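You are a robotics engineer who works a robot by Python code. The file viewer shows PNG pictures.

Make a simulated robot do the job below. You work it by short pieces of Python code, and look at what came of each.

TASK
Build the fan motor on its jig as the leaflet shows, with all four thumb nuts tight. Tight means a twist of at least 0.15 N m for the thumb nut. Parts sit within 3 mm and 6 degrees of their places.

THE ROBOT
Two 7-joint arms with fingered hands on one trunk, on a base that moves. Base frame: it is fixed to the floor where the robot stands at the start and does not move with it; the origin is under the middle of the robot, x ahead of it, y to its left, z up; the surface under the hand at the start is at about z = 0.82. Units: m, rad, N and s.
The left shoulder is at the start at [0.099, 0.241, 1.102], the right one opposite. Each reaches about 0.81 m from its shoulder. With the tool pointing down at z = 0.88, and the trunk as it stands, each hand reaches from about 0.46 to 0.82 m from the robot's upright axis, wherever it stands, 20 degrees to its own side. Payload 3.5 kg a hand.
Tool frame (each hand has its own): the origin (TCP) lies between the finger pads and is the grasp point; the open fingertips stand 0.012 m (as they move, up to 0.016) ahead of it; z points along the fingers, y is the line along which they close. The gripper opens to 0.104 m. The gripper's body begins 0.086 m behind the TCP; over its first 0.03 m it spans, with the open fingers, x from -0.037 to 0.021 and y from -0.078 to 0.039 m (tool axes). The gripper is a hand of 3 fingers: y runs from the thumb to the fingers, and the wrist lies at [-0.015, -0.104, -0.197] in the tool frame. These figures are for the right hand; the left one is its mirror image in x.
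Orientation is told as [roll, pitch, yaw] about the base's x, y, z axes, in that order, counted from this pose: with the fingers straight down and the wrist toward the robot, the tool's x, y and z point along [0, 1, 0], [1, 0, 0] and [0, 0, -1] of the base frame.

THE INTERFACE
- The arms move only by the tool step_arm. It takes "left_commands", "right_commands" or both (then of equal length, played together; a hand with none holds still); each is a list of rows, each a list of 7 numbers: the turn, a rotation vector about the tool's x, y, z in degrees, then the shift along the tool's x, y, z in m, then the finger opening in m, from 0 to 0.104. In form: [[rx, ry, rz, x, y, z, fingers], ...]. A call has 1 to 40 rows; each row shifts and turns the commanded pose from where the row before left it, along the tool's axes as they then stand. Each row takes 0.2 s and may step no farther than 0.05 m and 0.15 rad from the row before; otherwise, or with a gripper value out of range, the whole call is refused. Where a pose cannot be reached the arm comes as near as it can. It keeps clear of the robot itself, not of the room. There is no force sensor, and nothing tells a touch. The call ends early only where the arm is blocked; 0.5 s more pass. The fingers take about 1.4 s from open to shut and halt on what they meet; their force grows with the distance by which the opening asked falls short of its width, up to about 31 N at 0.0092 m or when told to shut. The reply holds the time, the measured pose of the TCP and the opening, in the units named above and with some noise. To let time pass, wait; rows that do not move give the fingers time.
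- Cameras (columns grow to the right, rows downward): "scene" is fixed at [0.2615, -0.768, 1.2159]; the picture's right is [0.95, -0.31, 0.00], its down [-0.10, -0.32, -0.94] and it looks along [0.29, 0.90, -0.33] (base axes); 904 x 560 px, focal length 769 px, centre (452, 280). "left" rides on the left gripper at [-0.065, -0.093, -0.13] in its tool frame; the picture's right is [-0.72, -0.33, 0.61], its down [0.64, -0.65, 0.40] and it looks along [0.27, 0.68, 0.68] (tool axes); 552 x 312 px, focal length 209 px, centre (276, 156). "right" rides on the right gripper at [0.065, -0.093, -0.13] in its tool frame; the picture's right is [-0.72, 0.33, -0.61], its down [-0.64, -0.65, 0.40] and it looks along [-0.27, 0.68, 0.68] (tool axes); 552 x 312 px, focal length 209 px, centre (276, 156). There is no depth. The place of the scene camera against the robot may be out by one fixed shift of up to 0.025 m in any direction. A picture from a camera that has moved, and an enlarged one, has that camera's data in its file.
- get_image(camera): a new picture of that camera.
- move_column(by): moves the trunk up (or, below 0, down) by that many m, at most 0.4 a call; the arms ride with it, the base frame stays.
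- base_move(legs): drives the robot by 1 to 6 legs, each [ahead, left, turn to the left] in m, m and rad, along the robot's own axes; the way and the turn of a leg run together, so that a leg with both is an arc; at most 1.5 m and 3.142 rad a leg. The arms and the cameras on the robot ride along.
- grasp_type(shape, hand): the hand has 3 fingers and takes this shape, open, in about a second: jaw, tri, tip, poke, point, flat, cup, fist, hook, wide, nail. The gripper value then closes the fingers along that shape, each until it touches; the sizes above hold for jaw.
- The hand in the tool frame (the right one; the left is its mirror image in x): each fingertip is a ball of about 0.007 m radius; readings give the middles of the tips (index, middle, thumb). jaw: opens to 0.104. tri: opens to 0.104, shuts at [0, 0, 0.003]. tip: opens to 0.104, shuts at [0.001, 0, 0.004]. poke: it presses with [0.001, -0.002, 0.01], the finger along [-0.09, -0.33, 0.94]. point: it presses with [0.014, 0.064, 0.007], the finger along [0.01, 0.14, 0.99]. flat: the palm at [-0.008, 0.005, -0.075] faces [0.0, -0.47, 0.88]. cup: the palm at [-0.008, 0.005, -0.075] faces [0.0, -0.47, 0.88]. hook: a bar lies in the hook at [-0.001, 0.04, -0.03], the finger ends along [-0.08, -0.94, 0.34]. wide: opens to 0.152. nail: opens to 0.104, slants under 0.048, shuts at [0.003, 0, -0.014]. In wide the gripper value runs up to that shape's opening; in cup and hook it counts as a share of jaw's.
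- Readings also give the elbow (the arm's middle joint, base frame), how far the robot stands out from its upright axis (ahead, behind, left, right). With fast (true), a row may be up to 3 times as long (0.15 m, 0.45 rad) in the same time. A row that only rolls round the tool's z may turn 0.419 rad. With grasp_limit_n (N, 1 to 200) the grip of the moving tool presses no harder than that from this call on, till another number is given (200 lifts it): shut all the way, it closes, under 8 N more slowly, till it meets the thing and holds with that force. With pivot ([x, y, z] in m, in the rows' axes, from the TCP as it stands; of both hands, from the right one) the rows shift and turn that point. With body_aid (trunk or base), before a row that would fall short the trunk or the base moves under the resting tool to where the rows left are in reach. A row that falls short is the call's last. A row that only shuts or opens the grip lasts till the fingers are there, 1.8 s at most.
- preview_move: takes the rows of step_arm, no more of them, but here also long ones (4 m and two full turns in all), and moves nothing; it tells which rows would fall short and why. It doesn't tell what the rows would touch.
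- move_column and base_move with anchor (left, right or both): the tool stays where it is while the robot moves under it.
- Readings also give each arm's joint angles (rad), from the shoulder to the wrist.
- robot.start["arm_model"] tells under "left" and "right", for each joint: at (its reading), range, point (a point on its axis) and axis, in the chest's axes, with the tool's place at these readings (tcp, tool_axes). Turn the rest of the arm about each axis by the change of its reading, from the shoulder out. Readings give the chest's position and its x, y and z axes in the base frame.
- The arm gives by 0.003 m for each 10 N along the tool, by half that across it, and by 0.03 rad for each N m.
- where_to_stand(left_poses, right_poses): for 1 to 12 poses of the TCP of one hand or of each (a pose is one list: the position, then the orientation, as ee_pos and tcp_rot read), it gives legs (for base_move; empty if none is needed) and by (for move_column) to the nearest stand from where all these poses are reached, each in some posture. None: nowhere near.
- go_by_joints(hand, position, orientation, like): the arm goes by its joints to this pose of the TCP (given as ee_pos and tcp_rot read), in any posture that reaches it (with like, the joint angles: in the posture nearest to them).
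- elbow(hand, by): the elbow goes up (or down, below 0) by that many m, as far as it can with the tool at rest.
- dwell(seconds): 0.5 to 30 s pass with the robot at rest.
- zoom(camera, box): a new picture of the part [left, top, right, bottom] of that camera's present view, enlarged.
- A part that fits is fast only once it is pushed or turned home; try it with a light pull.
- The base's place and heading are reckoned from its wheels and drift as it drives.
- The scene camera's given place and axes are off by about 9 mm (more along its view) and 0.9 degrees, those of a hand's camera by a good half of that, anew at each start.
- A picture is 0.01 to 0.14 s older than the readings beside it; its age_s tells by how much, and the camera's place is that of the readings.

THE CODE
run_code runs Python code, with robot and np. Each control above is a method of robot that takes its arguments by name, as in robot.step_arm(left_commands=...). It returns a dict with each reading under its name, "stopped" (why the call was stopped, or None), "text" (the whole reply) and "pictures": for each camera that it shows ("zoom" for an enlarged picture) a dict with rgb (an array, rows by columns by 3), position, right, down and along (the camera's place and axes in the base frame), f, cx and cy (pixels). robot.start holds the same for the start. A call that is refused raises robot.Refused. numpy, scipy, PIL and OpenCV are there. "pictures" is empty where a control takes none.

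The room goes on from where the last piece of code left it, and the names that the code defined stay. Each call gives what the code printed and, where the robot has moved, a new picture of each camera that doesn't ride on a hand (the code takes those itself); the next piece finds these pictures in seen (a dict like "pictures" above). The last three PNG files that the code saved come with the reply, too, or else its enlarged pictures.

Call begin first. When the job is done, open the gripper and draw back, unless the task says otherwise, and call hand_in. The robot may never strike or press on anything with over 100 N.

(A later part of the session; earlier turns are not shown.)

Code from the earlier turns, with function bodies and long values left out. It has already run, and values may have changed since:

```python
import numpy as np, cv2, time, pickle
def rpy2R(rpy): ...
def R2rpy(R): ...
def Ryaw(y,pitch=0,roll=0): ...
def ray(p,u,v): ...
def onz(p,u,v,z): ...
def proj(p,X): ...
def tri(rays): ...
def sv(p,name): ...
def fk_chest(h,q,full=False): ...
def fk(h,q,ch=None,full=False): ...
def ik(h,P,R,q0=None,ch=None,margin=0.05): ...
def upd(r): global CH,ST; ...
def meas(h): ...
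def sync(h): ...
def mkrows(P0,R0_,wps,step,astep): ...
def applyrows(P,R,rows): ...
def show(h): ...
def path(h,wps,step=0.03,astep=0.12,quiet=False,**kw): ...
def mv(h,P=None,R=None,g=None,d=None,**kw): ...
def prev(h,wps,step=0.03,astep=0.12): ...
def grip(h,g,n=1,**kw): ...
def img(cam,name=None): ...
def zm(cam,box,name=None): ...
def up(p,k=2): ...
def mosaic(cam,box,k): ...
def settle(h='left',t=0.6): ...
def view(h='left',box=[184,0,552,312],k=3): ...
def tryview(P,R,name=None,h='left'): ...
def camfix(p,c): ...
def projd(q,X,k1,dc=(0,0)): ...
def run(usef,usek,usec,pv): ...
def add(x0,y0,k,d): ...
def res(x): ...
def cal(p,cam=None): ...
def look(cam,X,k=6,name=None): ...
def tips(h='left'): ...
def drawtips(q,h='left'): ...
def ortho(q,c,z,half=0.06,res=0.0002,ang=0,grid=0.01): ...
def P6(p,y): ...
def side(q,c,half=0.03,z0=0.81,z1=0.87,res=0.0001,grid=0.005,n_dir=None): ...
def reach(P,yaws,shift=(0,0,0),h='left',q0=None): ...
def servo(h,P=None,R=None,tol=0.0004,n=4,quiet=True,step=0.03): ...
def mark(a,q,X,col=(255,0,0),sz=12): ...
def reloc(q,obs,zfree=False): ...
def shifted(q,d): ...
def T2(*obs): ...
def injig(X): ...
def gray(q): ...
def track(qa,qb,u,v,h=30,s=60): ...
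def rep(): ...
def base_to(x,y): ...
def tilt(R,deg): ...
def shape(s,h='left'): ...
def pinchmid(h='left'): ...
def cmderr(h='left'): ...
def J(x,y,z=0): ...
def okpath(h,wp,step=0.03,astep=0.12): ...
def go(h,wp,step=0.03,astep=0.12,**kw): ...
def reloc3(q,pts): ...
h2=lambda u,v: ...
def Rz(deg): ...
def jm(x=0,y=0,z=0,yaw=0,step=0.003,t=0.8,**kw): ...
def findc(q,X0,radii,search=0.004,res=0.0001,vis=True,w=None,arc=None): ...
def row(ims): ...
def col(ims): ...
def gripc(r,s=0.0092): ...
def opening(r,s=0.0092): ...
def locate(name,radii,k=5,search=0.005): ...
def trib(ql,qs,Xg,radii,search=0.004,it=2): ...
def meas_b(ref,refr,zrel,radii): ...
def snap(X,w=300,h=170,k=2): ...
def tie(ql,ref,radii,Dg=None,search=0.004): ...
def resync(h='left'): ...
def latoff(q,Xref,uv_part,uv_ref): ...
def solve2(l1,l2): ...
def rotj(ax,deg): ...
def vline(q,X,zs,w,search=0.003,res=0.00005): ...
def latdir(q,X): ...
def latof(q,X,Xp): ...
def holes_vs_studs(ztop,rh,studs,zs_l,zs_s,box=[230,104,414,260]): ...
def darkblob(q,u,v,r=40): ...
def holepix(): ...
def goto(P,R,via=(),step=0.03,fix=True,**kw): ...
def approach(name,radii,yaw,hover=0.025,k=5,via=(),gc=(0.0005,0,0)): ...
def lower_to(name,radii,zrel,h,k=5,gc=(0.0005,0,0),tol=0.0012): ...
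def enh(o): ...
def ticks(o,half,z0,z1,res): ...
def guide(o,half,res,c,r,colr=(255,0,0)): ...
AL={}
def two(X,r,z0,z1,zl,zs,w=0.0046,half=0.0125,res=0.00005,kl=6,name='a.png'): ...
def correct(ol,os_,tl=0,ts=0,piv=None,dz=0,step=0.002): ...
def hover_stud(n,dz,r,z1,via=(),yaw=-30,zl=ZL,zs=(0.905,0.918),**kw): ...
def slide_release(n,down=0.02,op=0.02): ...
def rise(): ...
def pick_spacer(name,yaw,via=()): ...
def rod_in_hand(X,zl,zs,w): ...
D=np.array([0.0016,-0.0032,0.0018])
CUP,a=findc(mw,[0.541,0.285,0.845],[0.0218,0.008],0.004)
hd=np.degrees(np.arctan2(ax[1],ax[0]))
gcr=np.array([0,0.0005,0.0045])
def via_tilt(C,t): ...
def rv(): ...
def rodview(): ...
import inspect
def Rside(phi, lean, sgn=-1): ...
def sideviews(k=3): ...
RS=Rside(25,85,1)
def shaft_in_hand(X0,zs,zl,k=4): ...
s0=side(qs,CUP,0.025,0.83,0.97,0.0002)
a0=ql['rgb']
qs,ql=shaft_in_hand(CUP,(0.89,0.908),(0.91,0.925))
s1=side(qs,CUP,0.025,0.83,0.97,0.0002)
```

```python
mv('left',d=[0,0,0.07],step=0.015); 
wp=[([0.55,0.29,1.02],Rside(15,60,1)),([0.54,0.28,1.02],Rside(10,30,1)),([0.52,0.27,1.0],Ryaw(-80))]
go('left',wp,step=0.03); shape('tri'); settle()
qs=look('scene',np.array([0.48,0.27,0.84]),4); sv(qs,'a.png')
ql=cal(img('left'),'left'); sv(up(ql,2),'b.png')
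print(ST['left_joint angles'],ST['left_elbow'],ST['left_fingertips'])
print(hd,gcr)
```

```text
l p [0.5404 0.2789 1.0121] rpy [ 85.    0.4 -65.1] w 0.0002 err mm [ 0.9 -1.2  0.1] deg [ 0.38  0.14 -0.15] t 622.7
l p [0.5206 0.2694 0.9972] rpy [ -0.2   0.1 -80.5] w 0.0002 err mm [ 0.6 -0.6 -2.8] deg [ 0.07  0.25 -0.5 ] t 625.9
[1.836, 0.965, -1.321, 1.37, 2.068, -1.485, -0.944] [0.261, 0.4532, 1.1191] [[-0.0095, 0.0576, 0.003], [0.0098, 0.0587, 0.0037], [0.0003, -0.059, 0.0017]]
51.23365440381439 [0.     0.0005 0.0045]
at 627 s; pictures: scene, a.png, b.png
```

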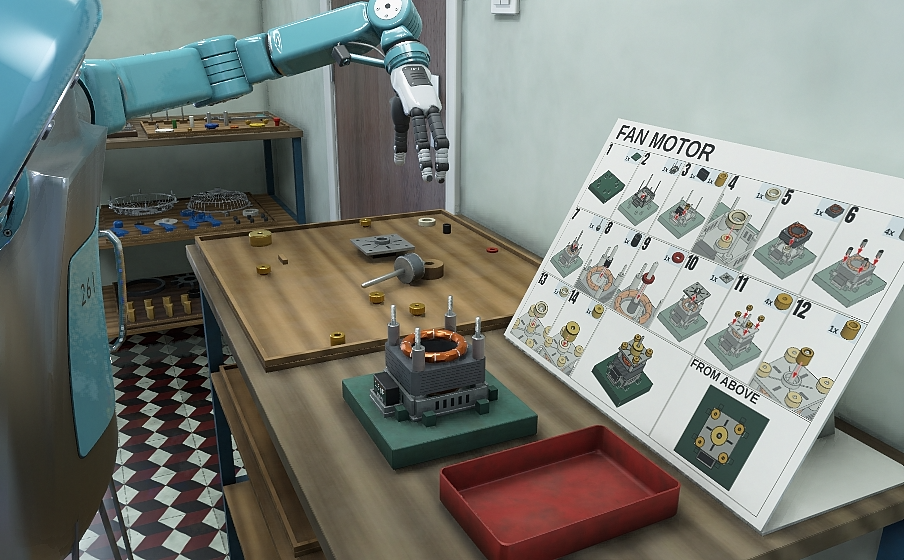

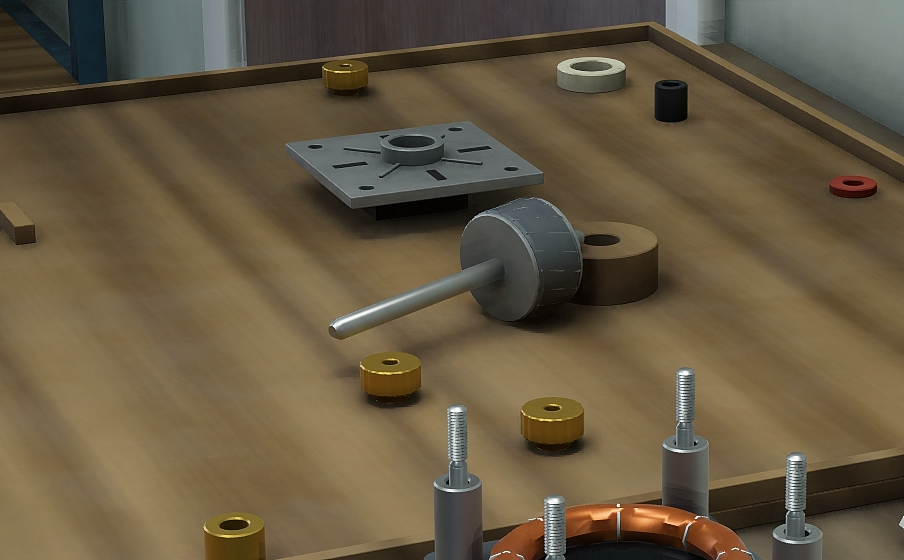

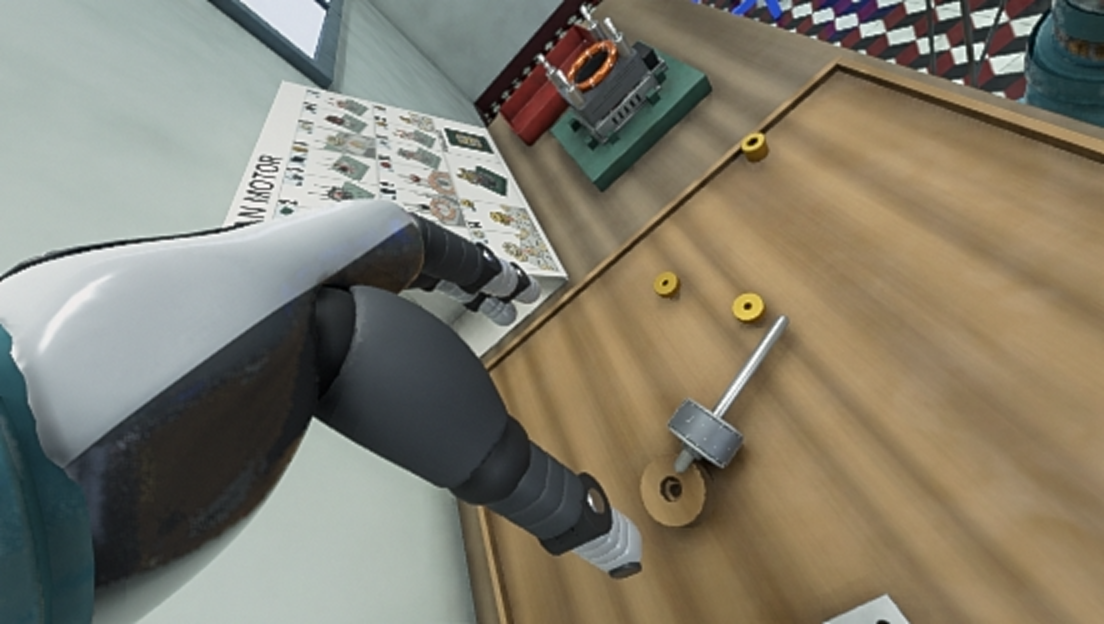

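```python
def onplane(q,uv,z):
    d=q['along']+q['right']*(uv[0]-q['cx'])/q['f']+q['down']*(uv[1]-q['cy'])/q['f']; return q['position']+d*(z-q['position'][2])/d[2]
def rayd(q,uv):
    d=q['along']+q['right']*(uv[0]-q['cx'])/q['f']+q['down']*(uv[1]-q['cy'])/q['f']; return d/np.linalg.norm(d)
def tri2(qs,us,ql,ul,Dd=D):
    A=np.zeros((3,3)); b=np.zeros(3); rays=[(qs['position'],rayd(qs,us)),(ql['position']-Dd,rayd(ql,ul))]
    for o,d in rays: M=np.eye(3)-np.outer(d,d); A+=M; b+=M@o
    X=np.linalg.solve(A,b); return X,[round(np.linalg.norm(np.cross(X-o,d))*1000,1) for o,d in rays]
Xt,e=tri2(qs,(333,331),ql,(392,159)); print(Xt,e)
Xr,e=tri2(qs,(497,270),ql,(359.5,207)); print(Xr,e)
a=(Xt-Xr); print(np.linalg.norm(a)); a/=np.linalg.norm(a); hd=np.degrees(np.arctan2(-a[1],-a[0])); print(hd,a)
Cb=Xr-a*0.012; print(Cb)
qz=look('left',Cb+D,4)
sv(row([ortho(qz,Cb[:2]+D[:2],0.848+D[2],0.04,0.00015,hd),ortho(qs,Cb[:2],0.848,0.04,0.00015,hd)]),'a.png')
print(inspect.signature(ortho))
for t in (45,0,-45):
    for P in (Cb+D,CUP+[0,0,0.012]+D):
        q,e=ik('left',P,tilt(Ryaw(hd-90),t),q0=ST['left_joint angles']); print(t,round(e,4),np.round(q,2))
```

```text
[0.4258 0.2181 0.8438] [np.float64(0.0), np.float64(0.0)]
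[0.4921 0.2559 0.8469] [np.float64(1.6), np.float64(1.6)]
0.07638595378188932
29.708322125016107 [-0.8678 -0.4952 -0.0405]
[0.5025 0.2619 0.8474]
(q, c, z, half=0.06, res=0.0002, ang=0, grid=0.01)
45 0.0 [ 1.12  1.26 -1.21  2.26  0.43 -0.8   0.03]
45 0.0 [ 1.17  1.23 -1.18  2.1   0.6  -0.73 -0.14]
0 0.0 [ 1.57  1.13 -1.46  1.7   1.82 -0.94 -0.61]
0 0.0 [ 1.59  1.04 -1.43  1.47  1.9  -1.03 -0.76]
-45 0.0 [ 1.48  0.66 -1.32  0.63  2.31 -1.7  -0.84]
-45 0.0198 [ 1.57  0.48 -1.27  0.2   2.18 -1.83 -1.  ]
at 627 s; pictures: a.png
```

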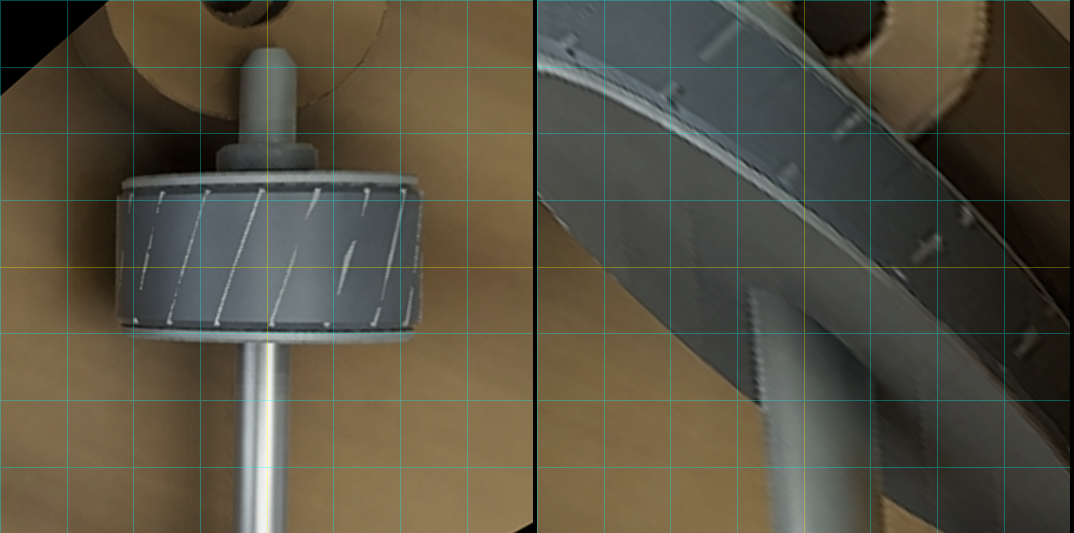

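```python
Cb=np.array([0.5038,0.2622,0.8478]); hd=29.5
for h_ in (50,60,70):
    q,e=ik('left',CUP+[0,0,0.04]+D,tilt(Ryaw(h_-90),-45),q0=[1.48,0.66,-1.32,0.63,2.31,-1.7,-0.84]); print(h_,round(e,4),np.round(q,2))
grip('left',0.072)
Pg,Rg=via_tilt(Cb,45)
goto(Pg+[0,0,0.05],Rg,via=[(Pg+[0,0,0.11],tilt(Ryaw(hd-90),20))],fix=False)
goto(Pg+[0,0,0.003],Rg,step=0.01)
qs=look('scene',Cb,6); ql=look('left',Cb+D,3)
sv(dict(rgb=drawtips(qs)),'a.png'); sv(dict(rgb=drawtips(ql)),'b.png'); print(ST['left_elbow'],ST['left_fingertips'])
```

```text
50 0.0 [ 1.5   0.82 -1.28  0.8   2.35 -1.46 -0.57]
60 0.0 [ 1.45  0.97 -1.27  1.07  2.36 -1.22 -0.4 ]
70 0.0 [ 1.42  1.1  -1.3   1.28  2.35 -0.99 -0.25]
l p [0.5029 0.2585 0.9026] rpy [ 45.    0.1 -60.7] w 0.074 err mm [ 0.5  0.6 -0.2] deg [ 0.12  0.03 -0.18] t 632.2
l p [0.503  0.2608 0.8569] rpy [ 45.    0.1 -60.7] w 0.074 err mm [-0.4  2.4  3.6] deg [ 0.12  0.03 -0.18] t 635.2
[0.1702, 0.502, 1.0629] [[-0.0088, 0.0428, 0.0036], [0.0085, 0.0429, 0.0045], [-0.0003, -0.0443, 0.0031]]
at 635 s; pictures: scene, a.png, b.png
```

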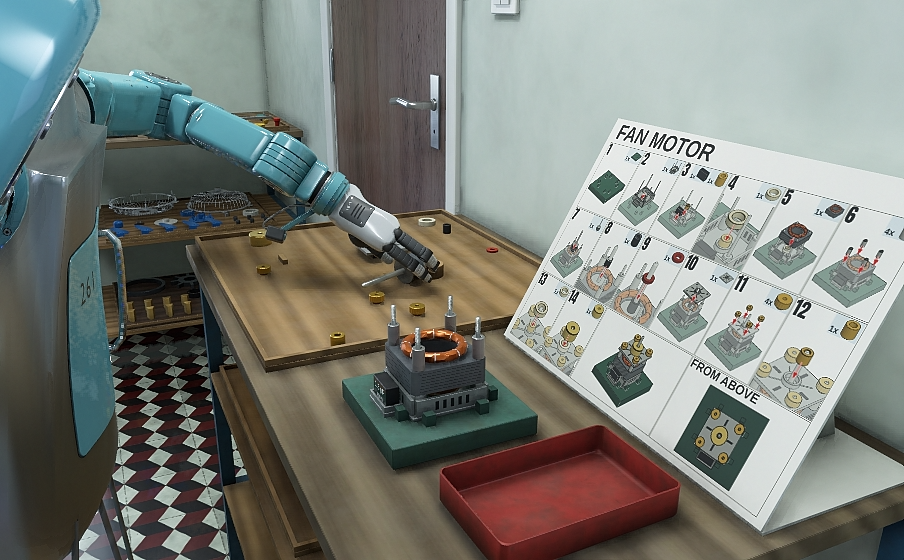

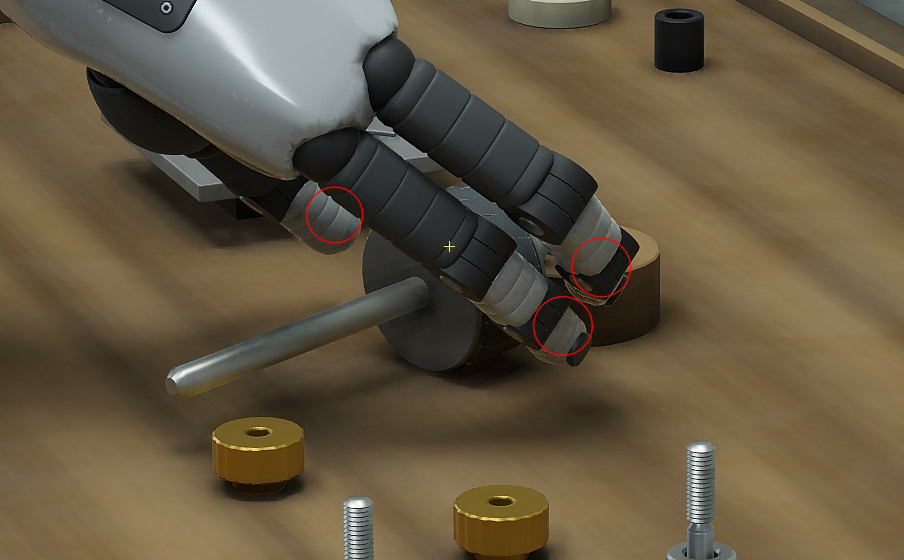

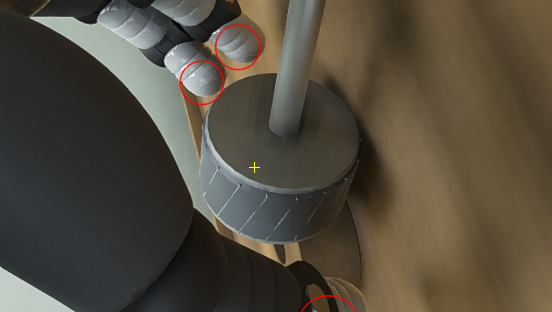

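```python
def cyl(q,C,a,r=0.0212,hs=(-0.012,0.012),img_=None,colr=(0,255,0)):
    o=np.ascontiguousarray(q['rgb'] if img_ is None else img_).astype(np.uint8).copy(); a=np.array(a)/np.linalg.norm(a)
    u=np.cross(a,[0.3,0.2,1.0] if abs(a[2])<0.7 else [1,0,0]); u/=np.linalg.norm(u); v=np.cross(a,u); t=np.linspace(0,2*np.pi,90)
    for h in hs:
        uv=proj(q,C+a*h+r*(np.outer(np.cos(t),u)+np.outer(np.sin(t),v))); cv2.polylines(o,[((uv-0.5)*16).astype(np.int32)],True,colr,1,cv2.LINE_AA,4)
    uv=proj(q,np.array([C-a*0.029,C+a*0.0915])); cv2.polylines(o,[((uv-0.5)*16).astype(np.int32)],False,colr,1,cv2.LINE_AA,4)
    return o
settle(t=0.5); show('left'); ax=np.array([-np.cos(np.radians(hd)),-np.sin(np.radians(hd)),-0.04])
ql=look('left',Cb+D+ax*0.01,2.5); qs=look('scene',Cb,6)
sv(up(dict(rgb=cyl(ql,Cb+D,ax,img_=drawtips(ql))),2),'b.png'); sv(cyl(qs,Cb,ax),'a.png')
P,R=meas('left'); print(R.T@(Cb+D-P)*1000)
```

```text
l p [0.503  0.2608 0.8569] rpy [ 45.    0.1 -60.7] w 0.074 err mm [-0.4  2.4  3.6] deg [ 0.12  0.03 -0.18] t 635.7
[-4.3053  2.7593  6.0117]
at 636 s; pictures: scene, b.png, a.png
```

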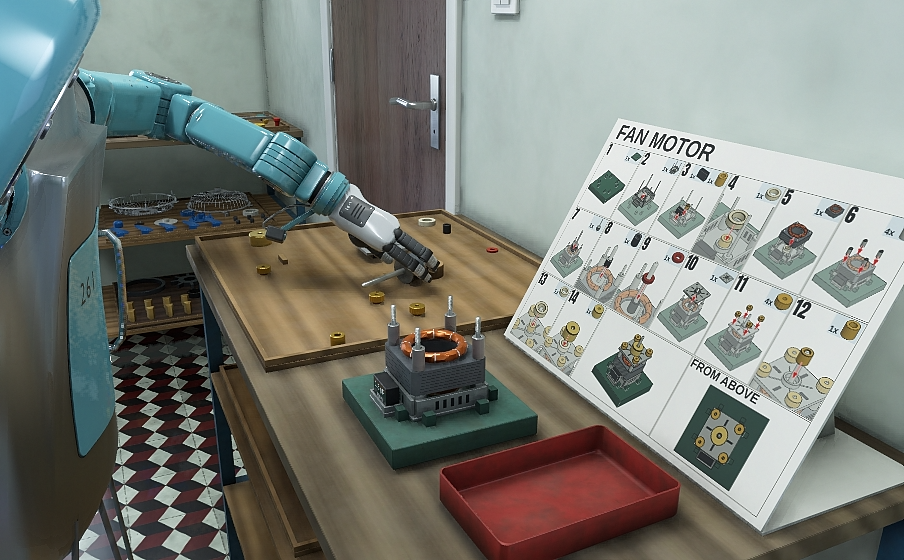

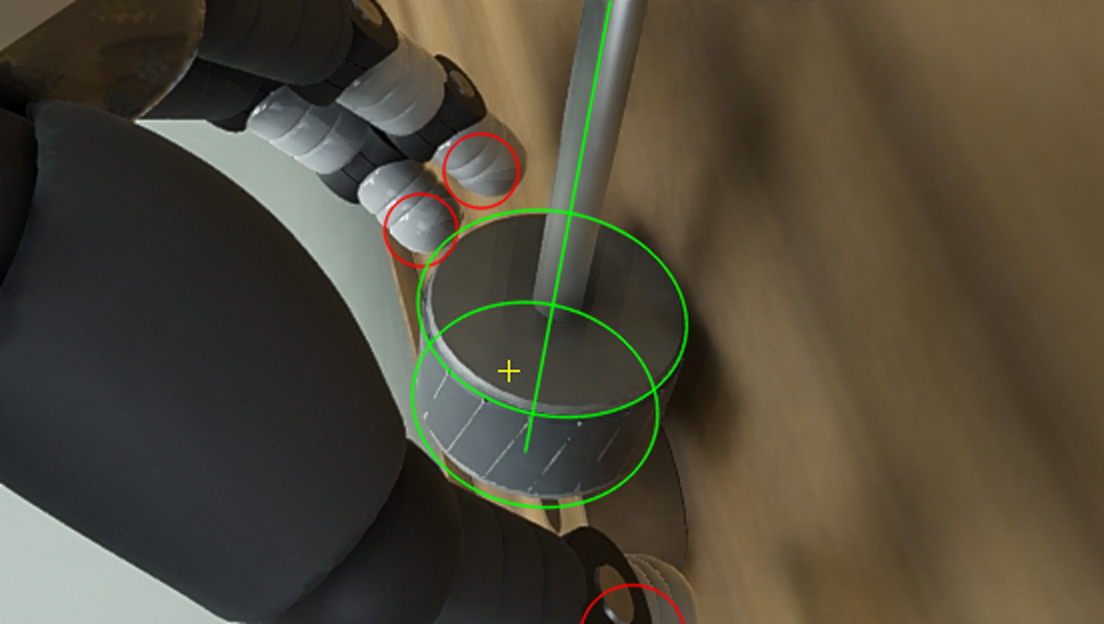

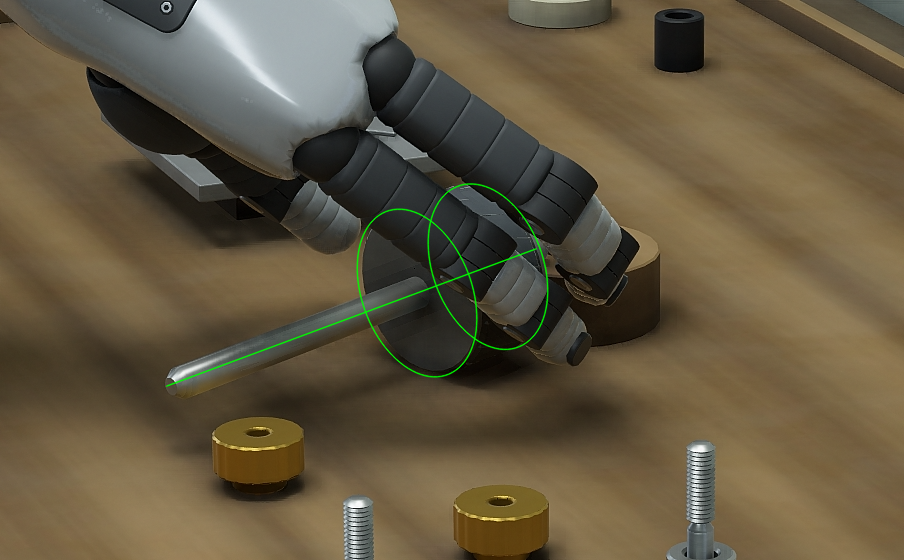

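```python
mv('left',d=R@np.array([-4.0,2.5,2.0])/1000,step=0.003); settle()
P,R=meas('left'); print(R.T@(Cb+D-P)*1000)
grip('left',0.0,grasp_limit_n=25); settle(t=0.8); print(ST['left_fingertips'],ST['left_grip_width'])
ql0=look('left',Cb+D+ax*0.01,2.5)
mv('left',d=[0,0,0.012],step=0.004); settle(t=1.0); print(ST['left_fingertips'],ST['left_grip_width'])
ql=look('left',Cb+D+ax*0.01+[0,0,0.012],2.5); qs=look('scene',Cb,6)
sv(row([drawtips(ql0),drawtips(ql)]),'b.png'); sv(qs,'a.png')
```

```text
l p [0.5052 0.2572 0.8519] rpy [ 45.    0.  -60.7] w 0.074 err mm [1.8 1.6 2.9] deg [ 0.02 -0.03 -0.18] t 636.5
[-0.6546 -1.4562  2.4619]
[[-0.009, 0.0227, 0.0036], [0.008, 0.0214, 0.0025], [-0.0002, -0.0291, 0.0033]] 0.0328
l p [0.5025 0.256  0.8629] rpy [ 45.    0.1 -60.7] w 0.0318 err mm [-0.9  0.4  1.9] deg [ 0.12  0.03 -0.18] t 641.1
[[-0.0089, 0.0219, 0.0034], [0.0097, 0.0211, 0.003], [-0.0008, -0.0276, 0.0035]] 0.0316
at 642 s; pictures: scene, b.png, a.png
```

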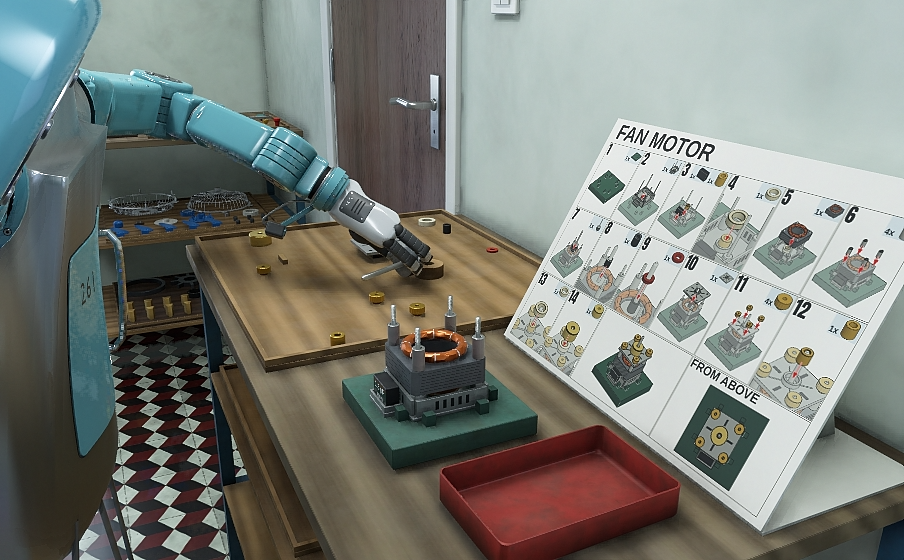

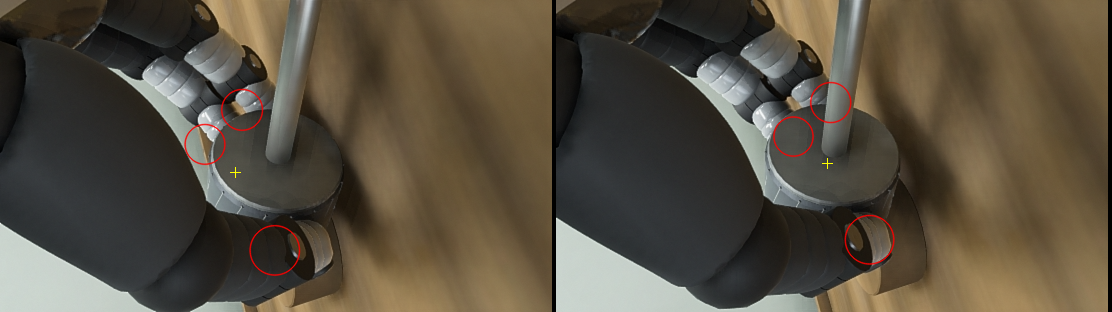

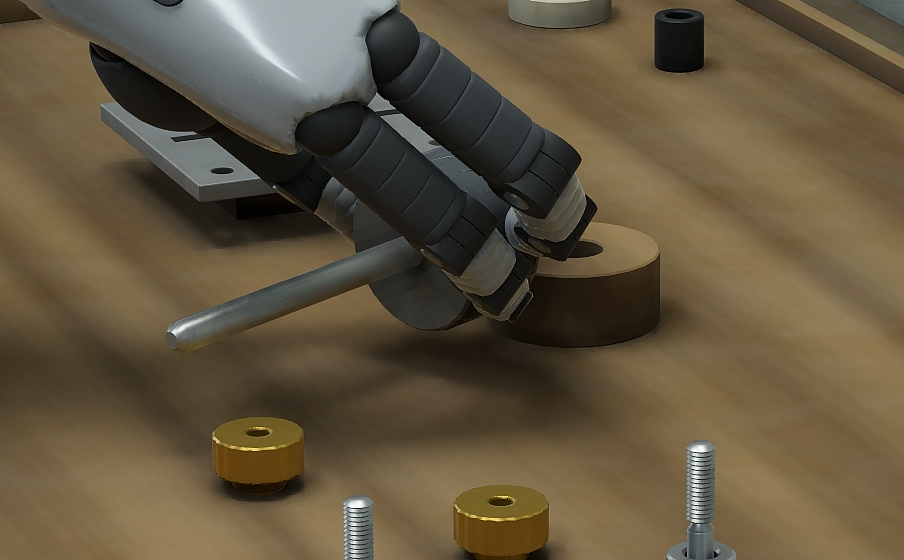

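```python
gcb=np.array([0,-0.0025,0.0035])
def pose_b(C,h_,t): R=tilt(Ryaw(h_-90),t); return (np.array(C)+D-R@gcb,R)
wp=[pose_b([0.505,0.262,0.89],30,45),pose_b([0.51,0.265,0.895],40,10),pose_b([0.525,0.275,0.895],52,-20),pose_b(CUP+[0,0,0.042],60,-43)]
resync(); go('left',wp,step=0.012,astep=0.08); settle(t=0.8); print(ST['left_fingertips'],ST['left_grip_width'])
def rot_views(X,z0,z1,zl,zs,half=0.03,res=0.00015,kl=3,name='a.png'):
    """shaft's offset and tilt against the vertical through X from both cameras"""
    X=np.array(X,float); qs=look('scene',np.r_[X[:2],(z0+z1)/2],6 if z1-z0<0.085 else 4.5)
    ql=cal(mosaic('left',[120,0,480,312],kl),'left') if False else cal(mosaic('left',[130,20,470,290],kl))
    o=[side(ql,X+D,half,z0+D[2],z1+D[2],res),side(qs,X,half,z0,z1,res)]
    hh=min(i.shape[0] for i in o); sv(row([i[:hh] for i in o]),name)
    AL['l']=(ql,X+D,latdir(ql,X+D)); AL['s']=(qs,X,latdir(qs,X)); print('lat',AL['l'][2],AL['s'][2])
    return ql,qs
ql,qs=rot_views(CUP,0.83,0.99,None,None,res=0.0002); sv(drawtips(ql),'b.png')
```

```text
l p [0.5467 0.2825 0.8933] rpy [-42.6   0.1 -30. ] w 0.0312 err mm [0.5 0.4 1.9] deg [ 0.35 -0.14  0.03] t 647.5
[[-0.0089, 0.0219, 0.0034], [0.0082, 0.0204, 0.0036], [-0.0002, -0.0277, 0.0028]] 0.0314
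lat [-0.7927 -0.6096] [ 0.964  -0.2658]
at 648 s; pictures: scene, a.png, b.png
```

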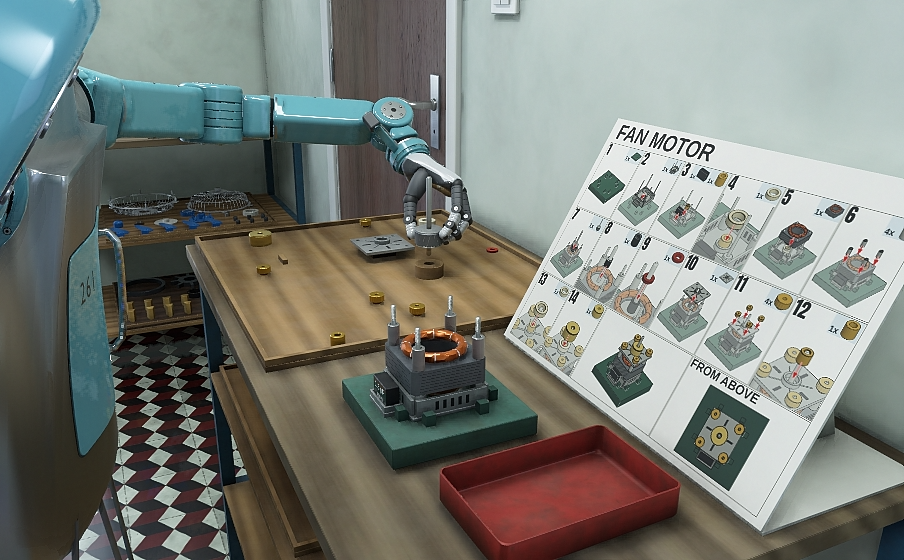

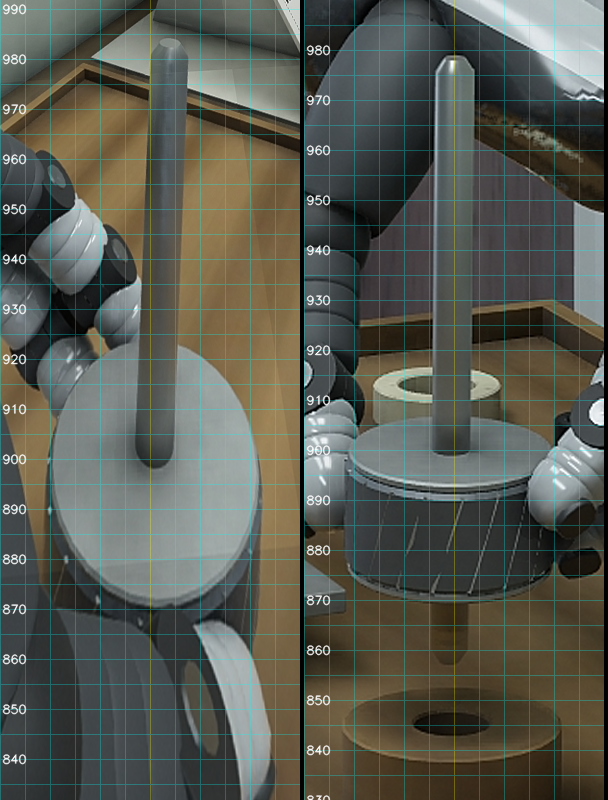

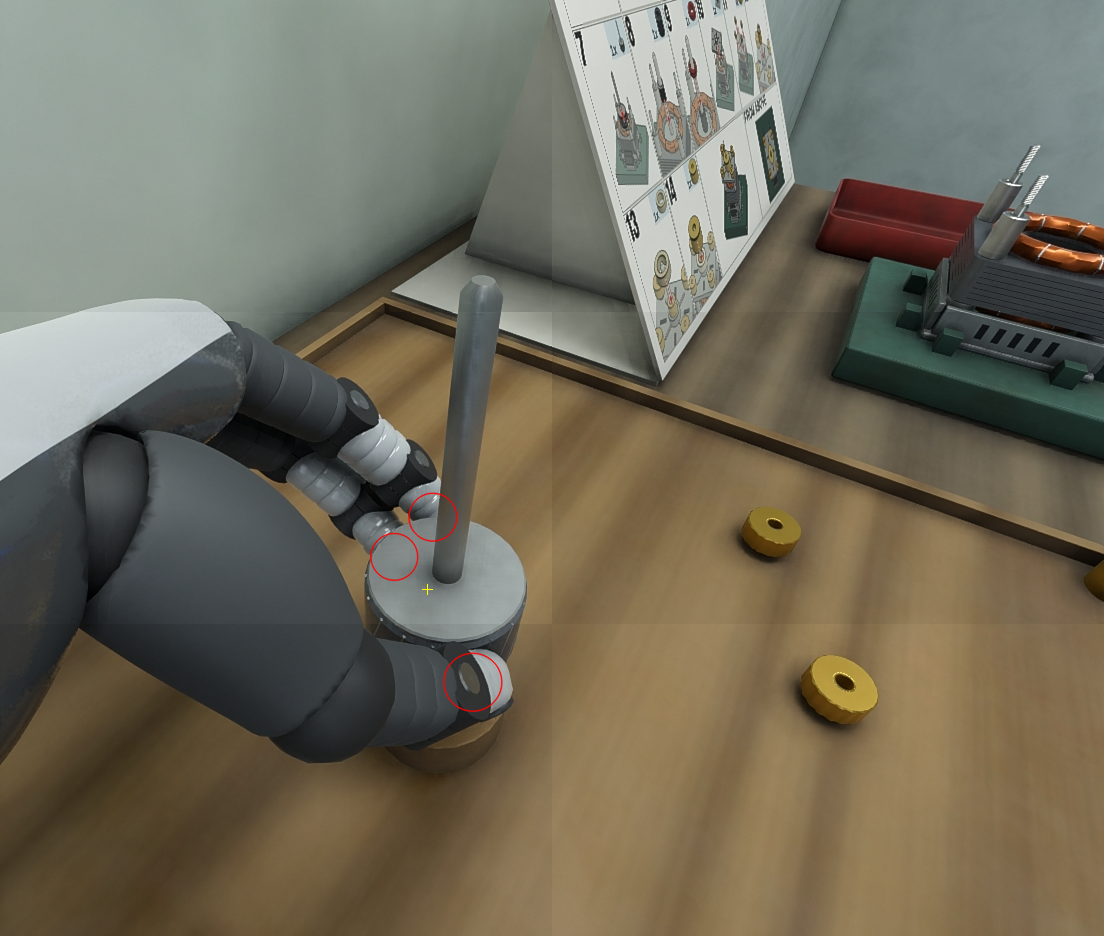

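```python
correct(-0.7,-0.5,2.2,0.6,piv=0.032,dz=-10,step=0.003)
ql,qs=rot_views(CUP,0.83,0.98,None,None,res=0.0002,name='b.png')
mv('left',d=[0,0,-0.015],step=0.003); settle()
ql,qs=rot_views(CUP,0.83,0.98,None,None,res=0.0002); print(ST['left_fingertips'])
```

```text
move mm [  0.3    0.47 -10.05] tilt [-0.3 -3.3]
l p [0.5473 0.2816 0.8822] rpy [-45.8  -1.1 -29.9] w 0.0315 err mm [ 0.8 -1.   0.9] deg [0.25 0.2  0.06] t 649.3
lat [-0.8389 -0.5442] [ 0.964  -0.2658]
l p [0.547  0.2845 0.8674] rpy [-45.8  -1.  -30. ] w 0.0316 err mm [0.5 1.9 1.1] deg [ 0.28  0.25 -0.06] t 651.6
lat [-0.8411 -0.5409] [ 0.964  -0.2658]
[[-0.0087, 0.022, 0.0034], [0.0082, 0.0204, 0.0036], [-0.0015, -0.0282, 0.0027]]
at 652 s; pictures: scene, b.png, a.png
```

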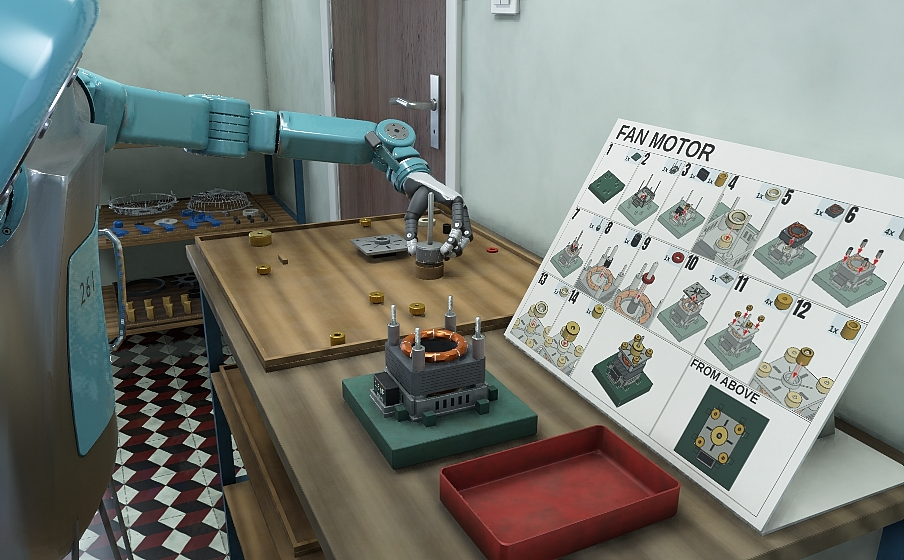

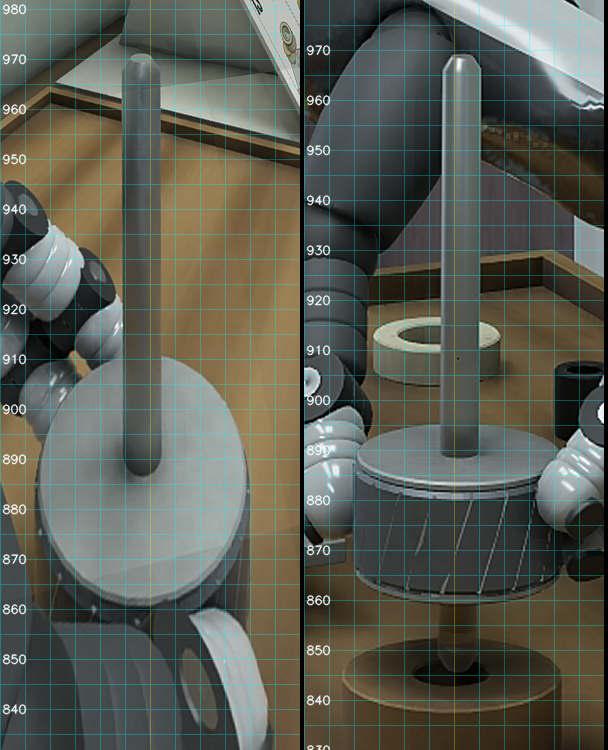

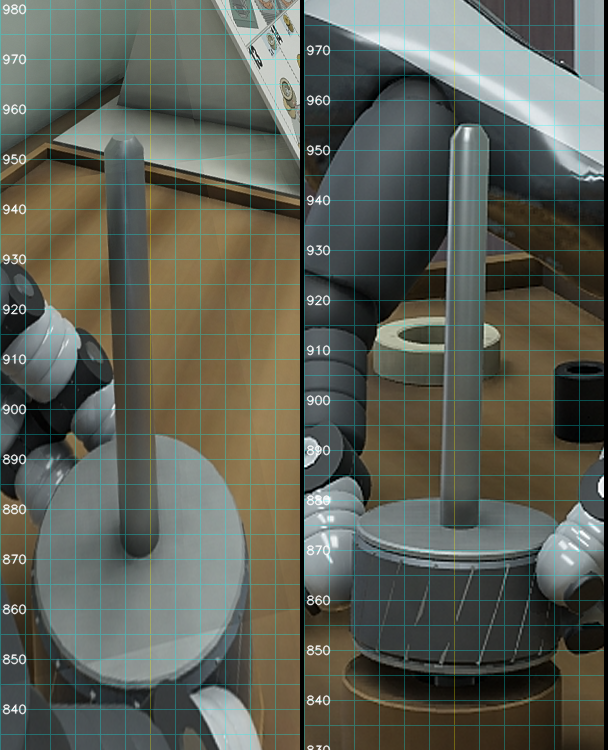

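```python
correct(-1.8,1.7,0,0,dz=-4.0,step=0.002)
ql,qs=rot_views(CUP,0.83,0.98,None,None,res=0.0002,name='b.png')
grip('left',0.066); settle(t=0.8)
ql,qs=rot_views(CUP,0.83,0.98,None,None,res=0.0002)
```

```text
move mm [-1.88 -0.41 -4.  ] tilt [ 0. -0.]
l p [0.5453 0.2832 0.8638] rpy [-45.6  -1.  -29.9] w 0.0314 err mm [0.7 1.  1.5] deg [0.48 0.14 0.12] t 653.8
lat [-0.8233 -0.5675] [ 0.964  -0.2658]
lat [-0.8242 -0.5663] [ 0.964  -0.2658]
at 657 s; pictures: scene, b.png, a.png
```

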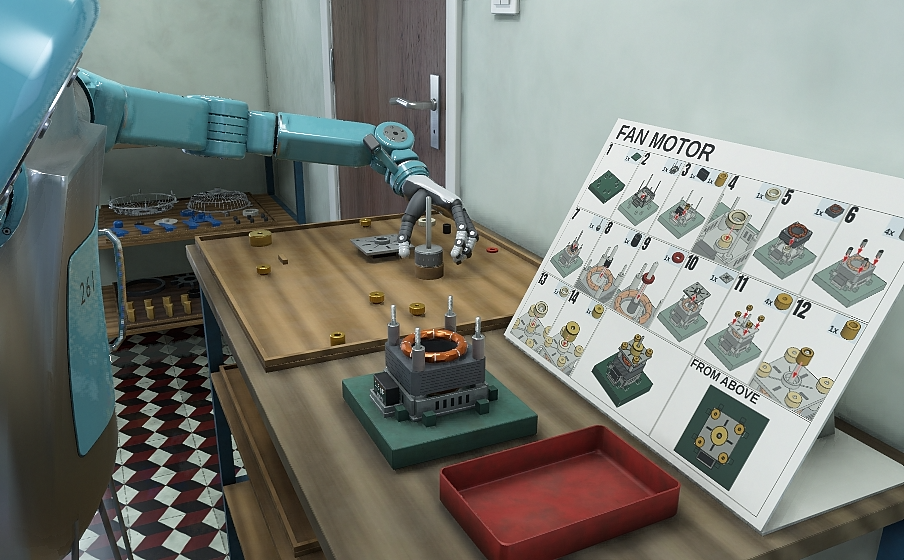

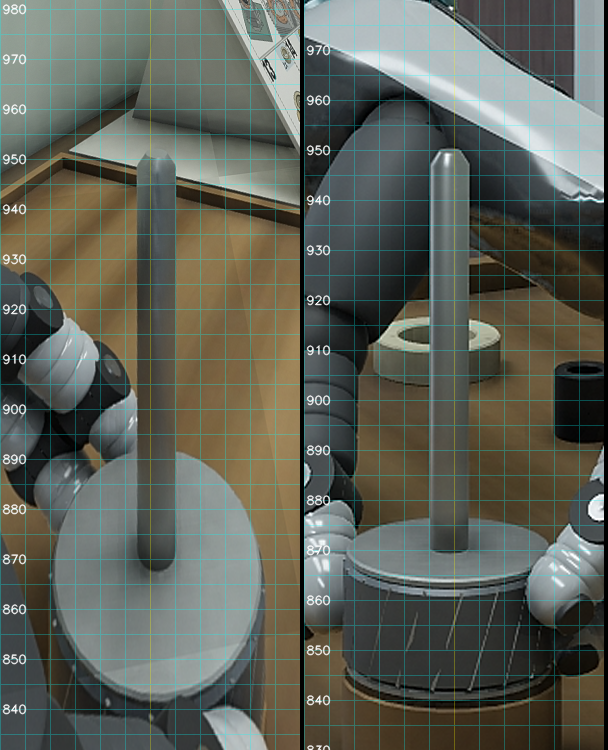

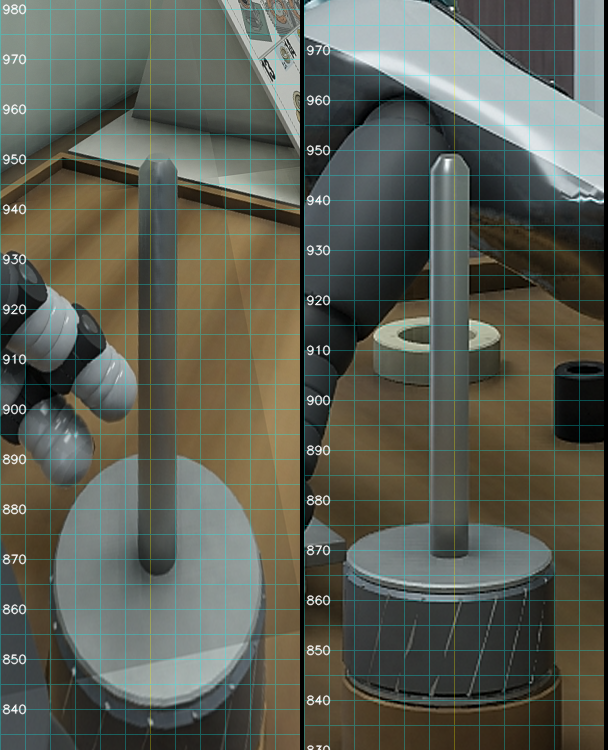

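```python
gcb=np.array([0,-0.002,0.0033])
P,R=meas('left'); print('axis point in tool',R.T@(CUP+[0,0,0.012]+D-P)*1000)
C2=CUP+[-0.0008,0,0.0165]
Pn,Rn=pose_b(C2,60,-32)
goto(Pn,Rn,step=0.004,astep=0.05)
ql,qs=rot_views(CUP,0.83,0.98,None,None,res=0.0002,name='a.png'); sv(drawtips(ql),'b.png')
sv(look('scene',CUP+[0,0,0.07],4.5),'c.png')
```

```text
axis point in tool [ 1.3832 -1.1243  5.568 ]
l p [0.5445 0.2799 0.8655] rpy [-31.6   0.1 -30.1] w 0.0664 err mm [-0.1 -1.9 -0.6] deg [ 0.4  -0.17 -0.08] t 658.9
lat [-0.5815 -0.8135] [ 0.964  -0.2658]
at 659 s; pictures: scene, a.png, b.png, c.png
```

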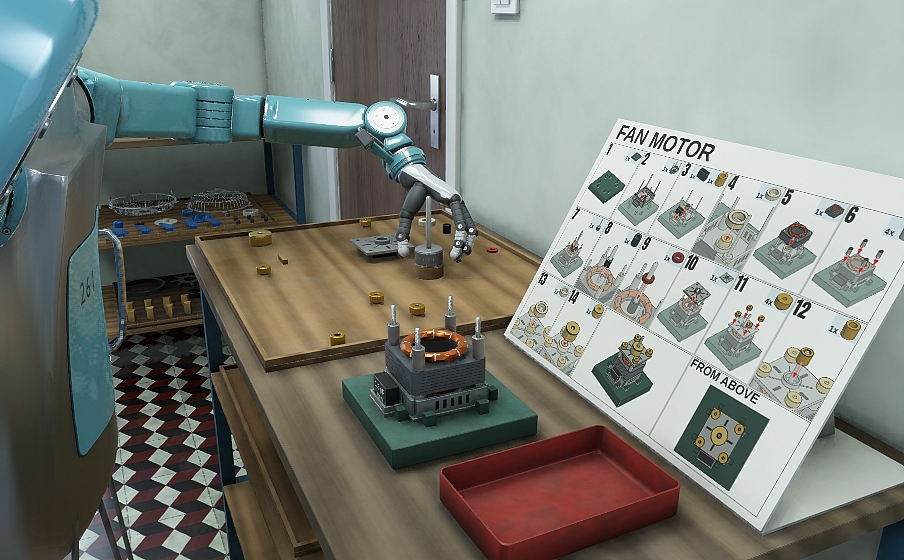

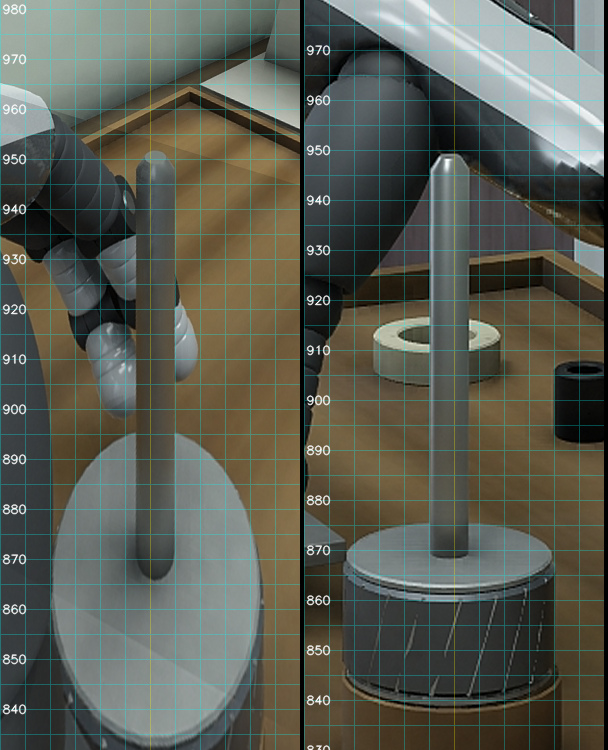

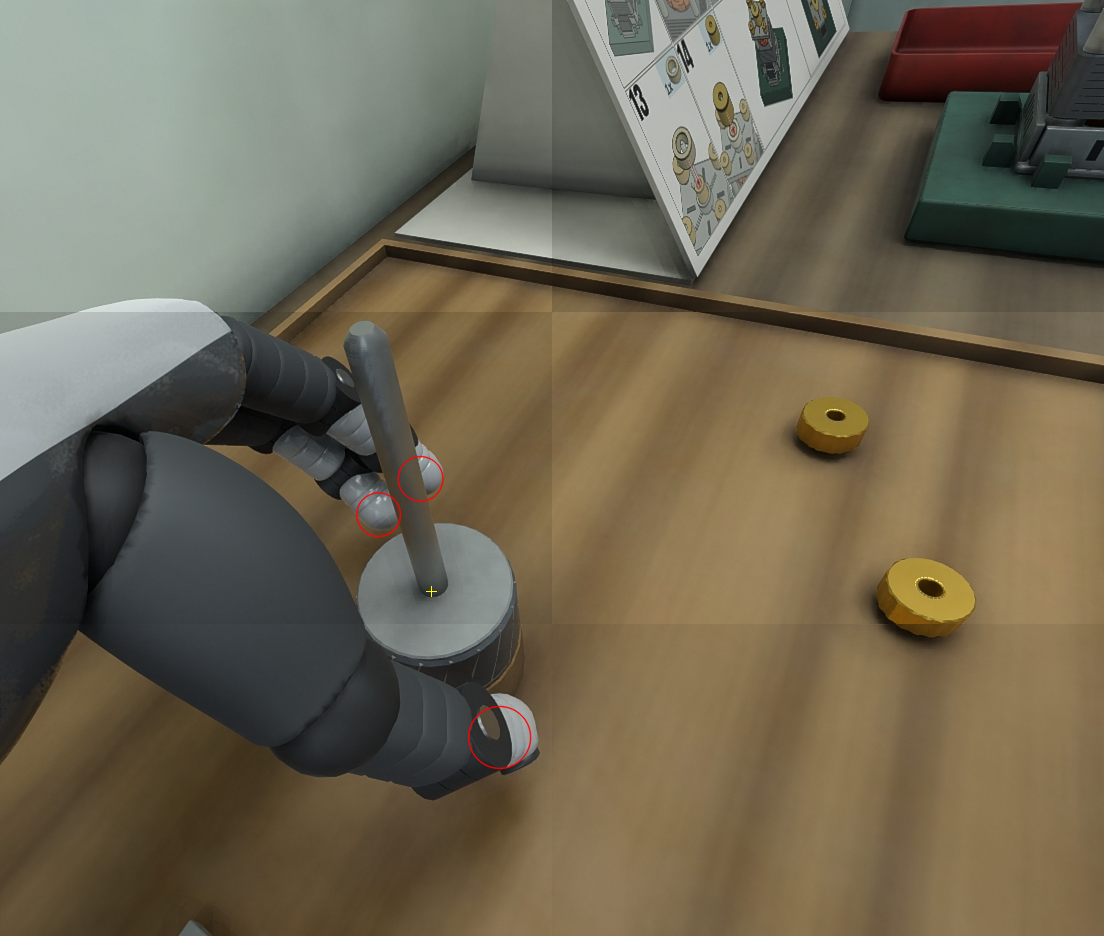

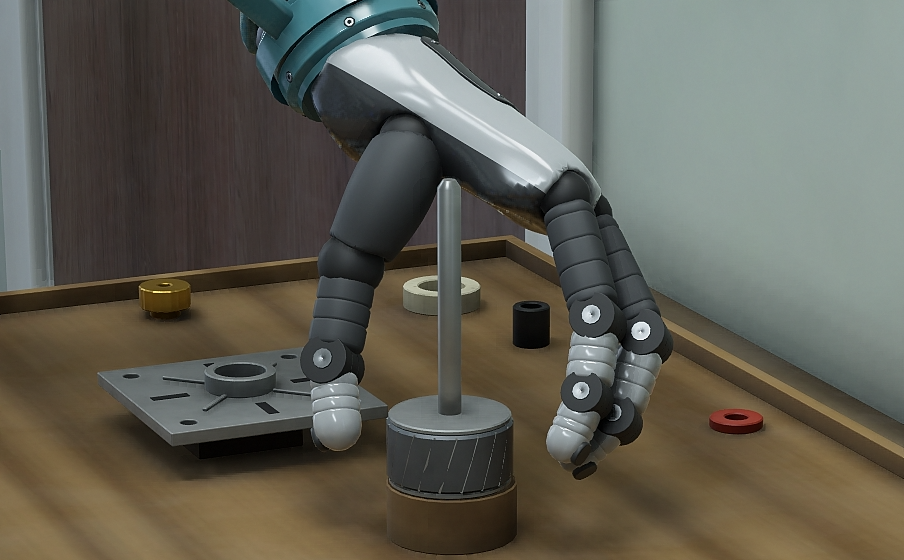

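```python
Pn,Rn=pose_b(C2,60,-24.5)
goto(Pn,Rn,step=0.004,astep=0.05); grip('left',0.05); settle()
ql,qs=rot_views(CUP,0.83,0.98,None,None,res=0.0002,name='a.png'); sv(drawtips(ql),'b.png')
qs=look('scene',CUP+[0,0,0.03],6)
o=np.ascontiguousarray(qs['rgb']).astype(np.uint8).copy()
for X in tips()-D:
    u,v=proj(qs,X); r=0.007*qs['f']/((X-qs['position'])@qs['along']); cv2.circle(o,(int(u),int(v)),int(r),(255,0,0),1)
sv(o,'c.png'); print(tips()-D, ST['left_fingertips']); P,R=meas('left'); print(R.T@(C2+D-P)*1000)
```

```text
l p [0.5456 0.2834 0.8662] rpy [-24.3  -0.1 -30.3] w 0.0664 err mm [ 1.2  1.9 -0.1] deg [ 0.15 -0.15 -0.31] t 660.5
lat [-0.4333 -0.9013] [ 0.964  -0.2658]
[[0.5671 0.2634 0.864 ]
 [0.5736 0.2756 0.8573]
 [0.515  0.302  0.8611]] [[-0.0074, 0.0317, 0.0038], [0.008, 0.0312, 0.0042], [0.0003, -0.0328, 0.0035]]
[-1.9773 -2.0186  4.0835]
at 663 s; pictures: scene, a.png, b.png, c.png
```

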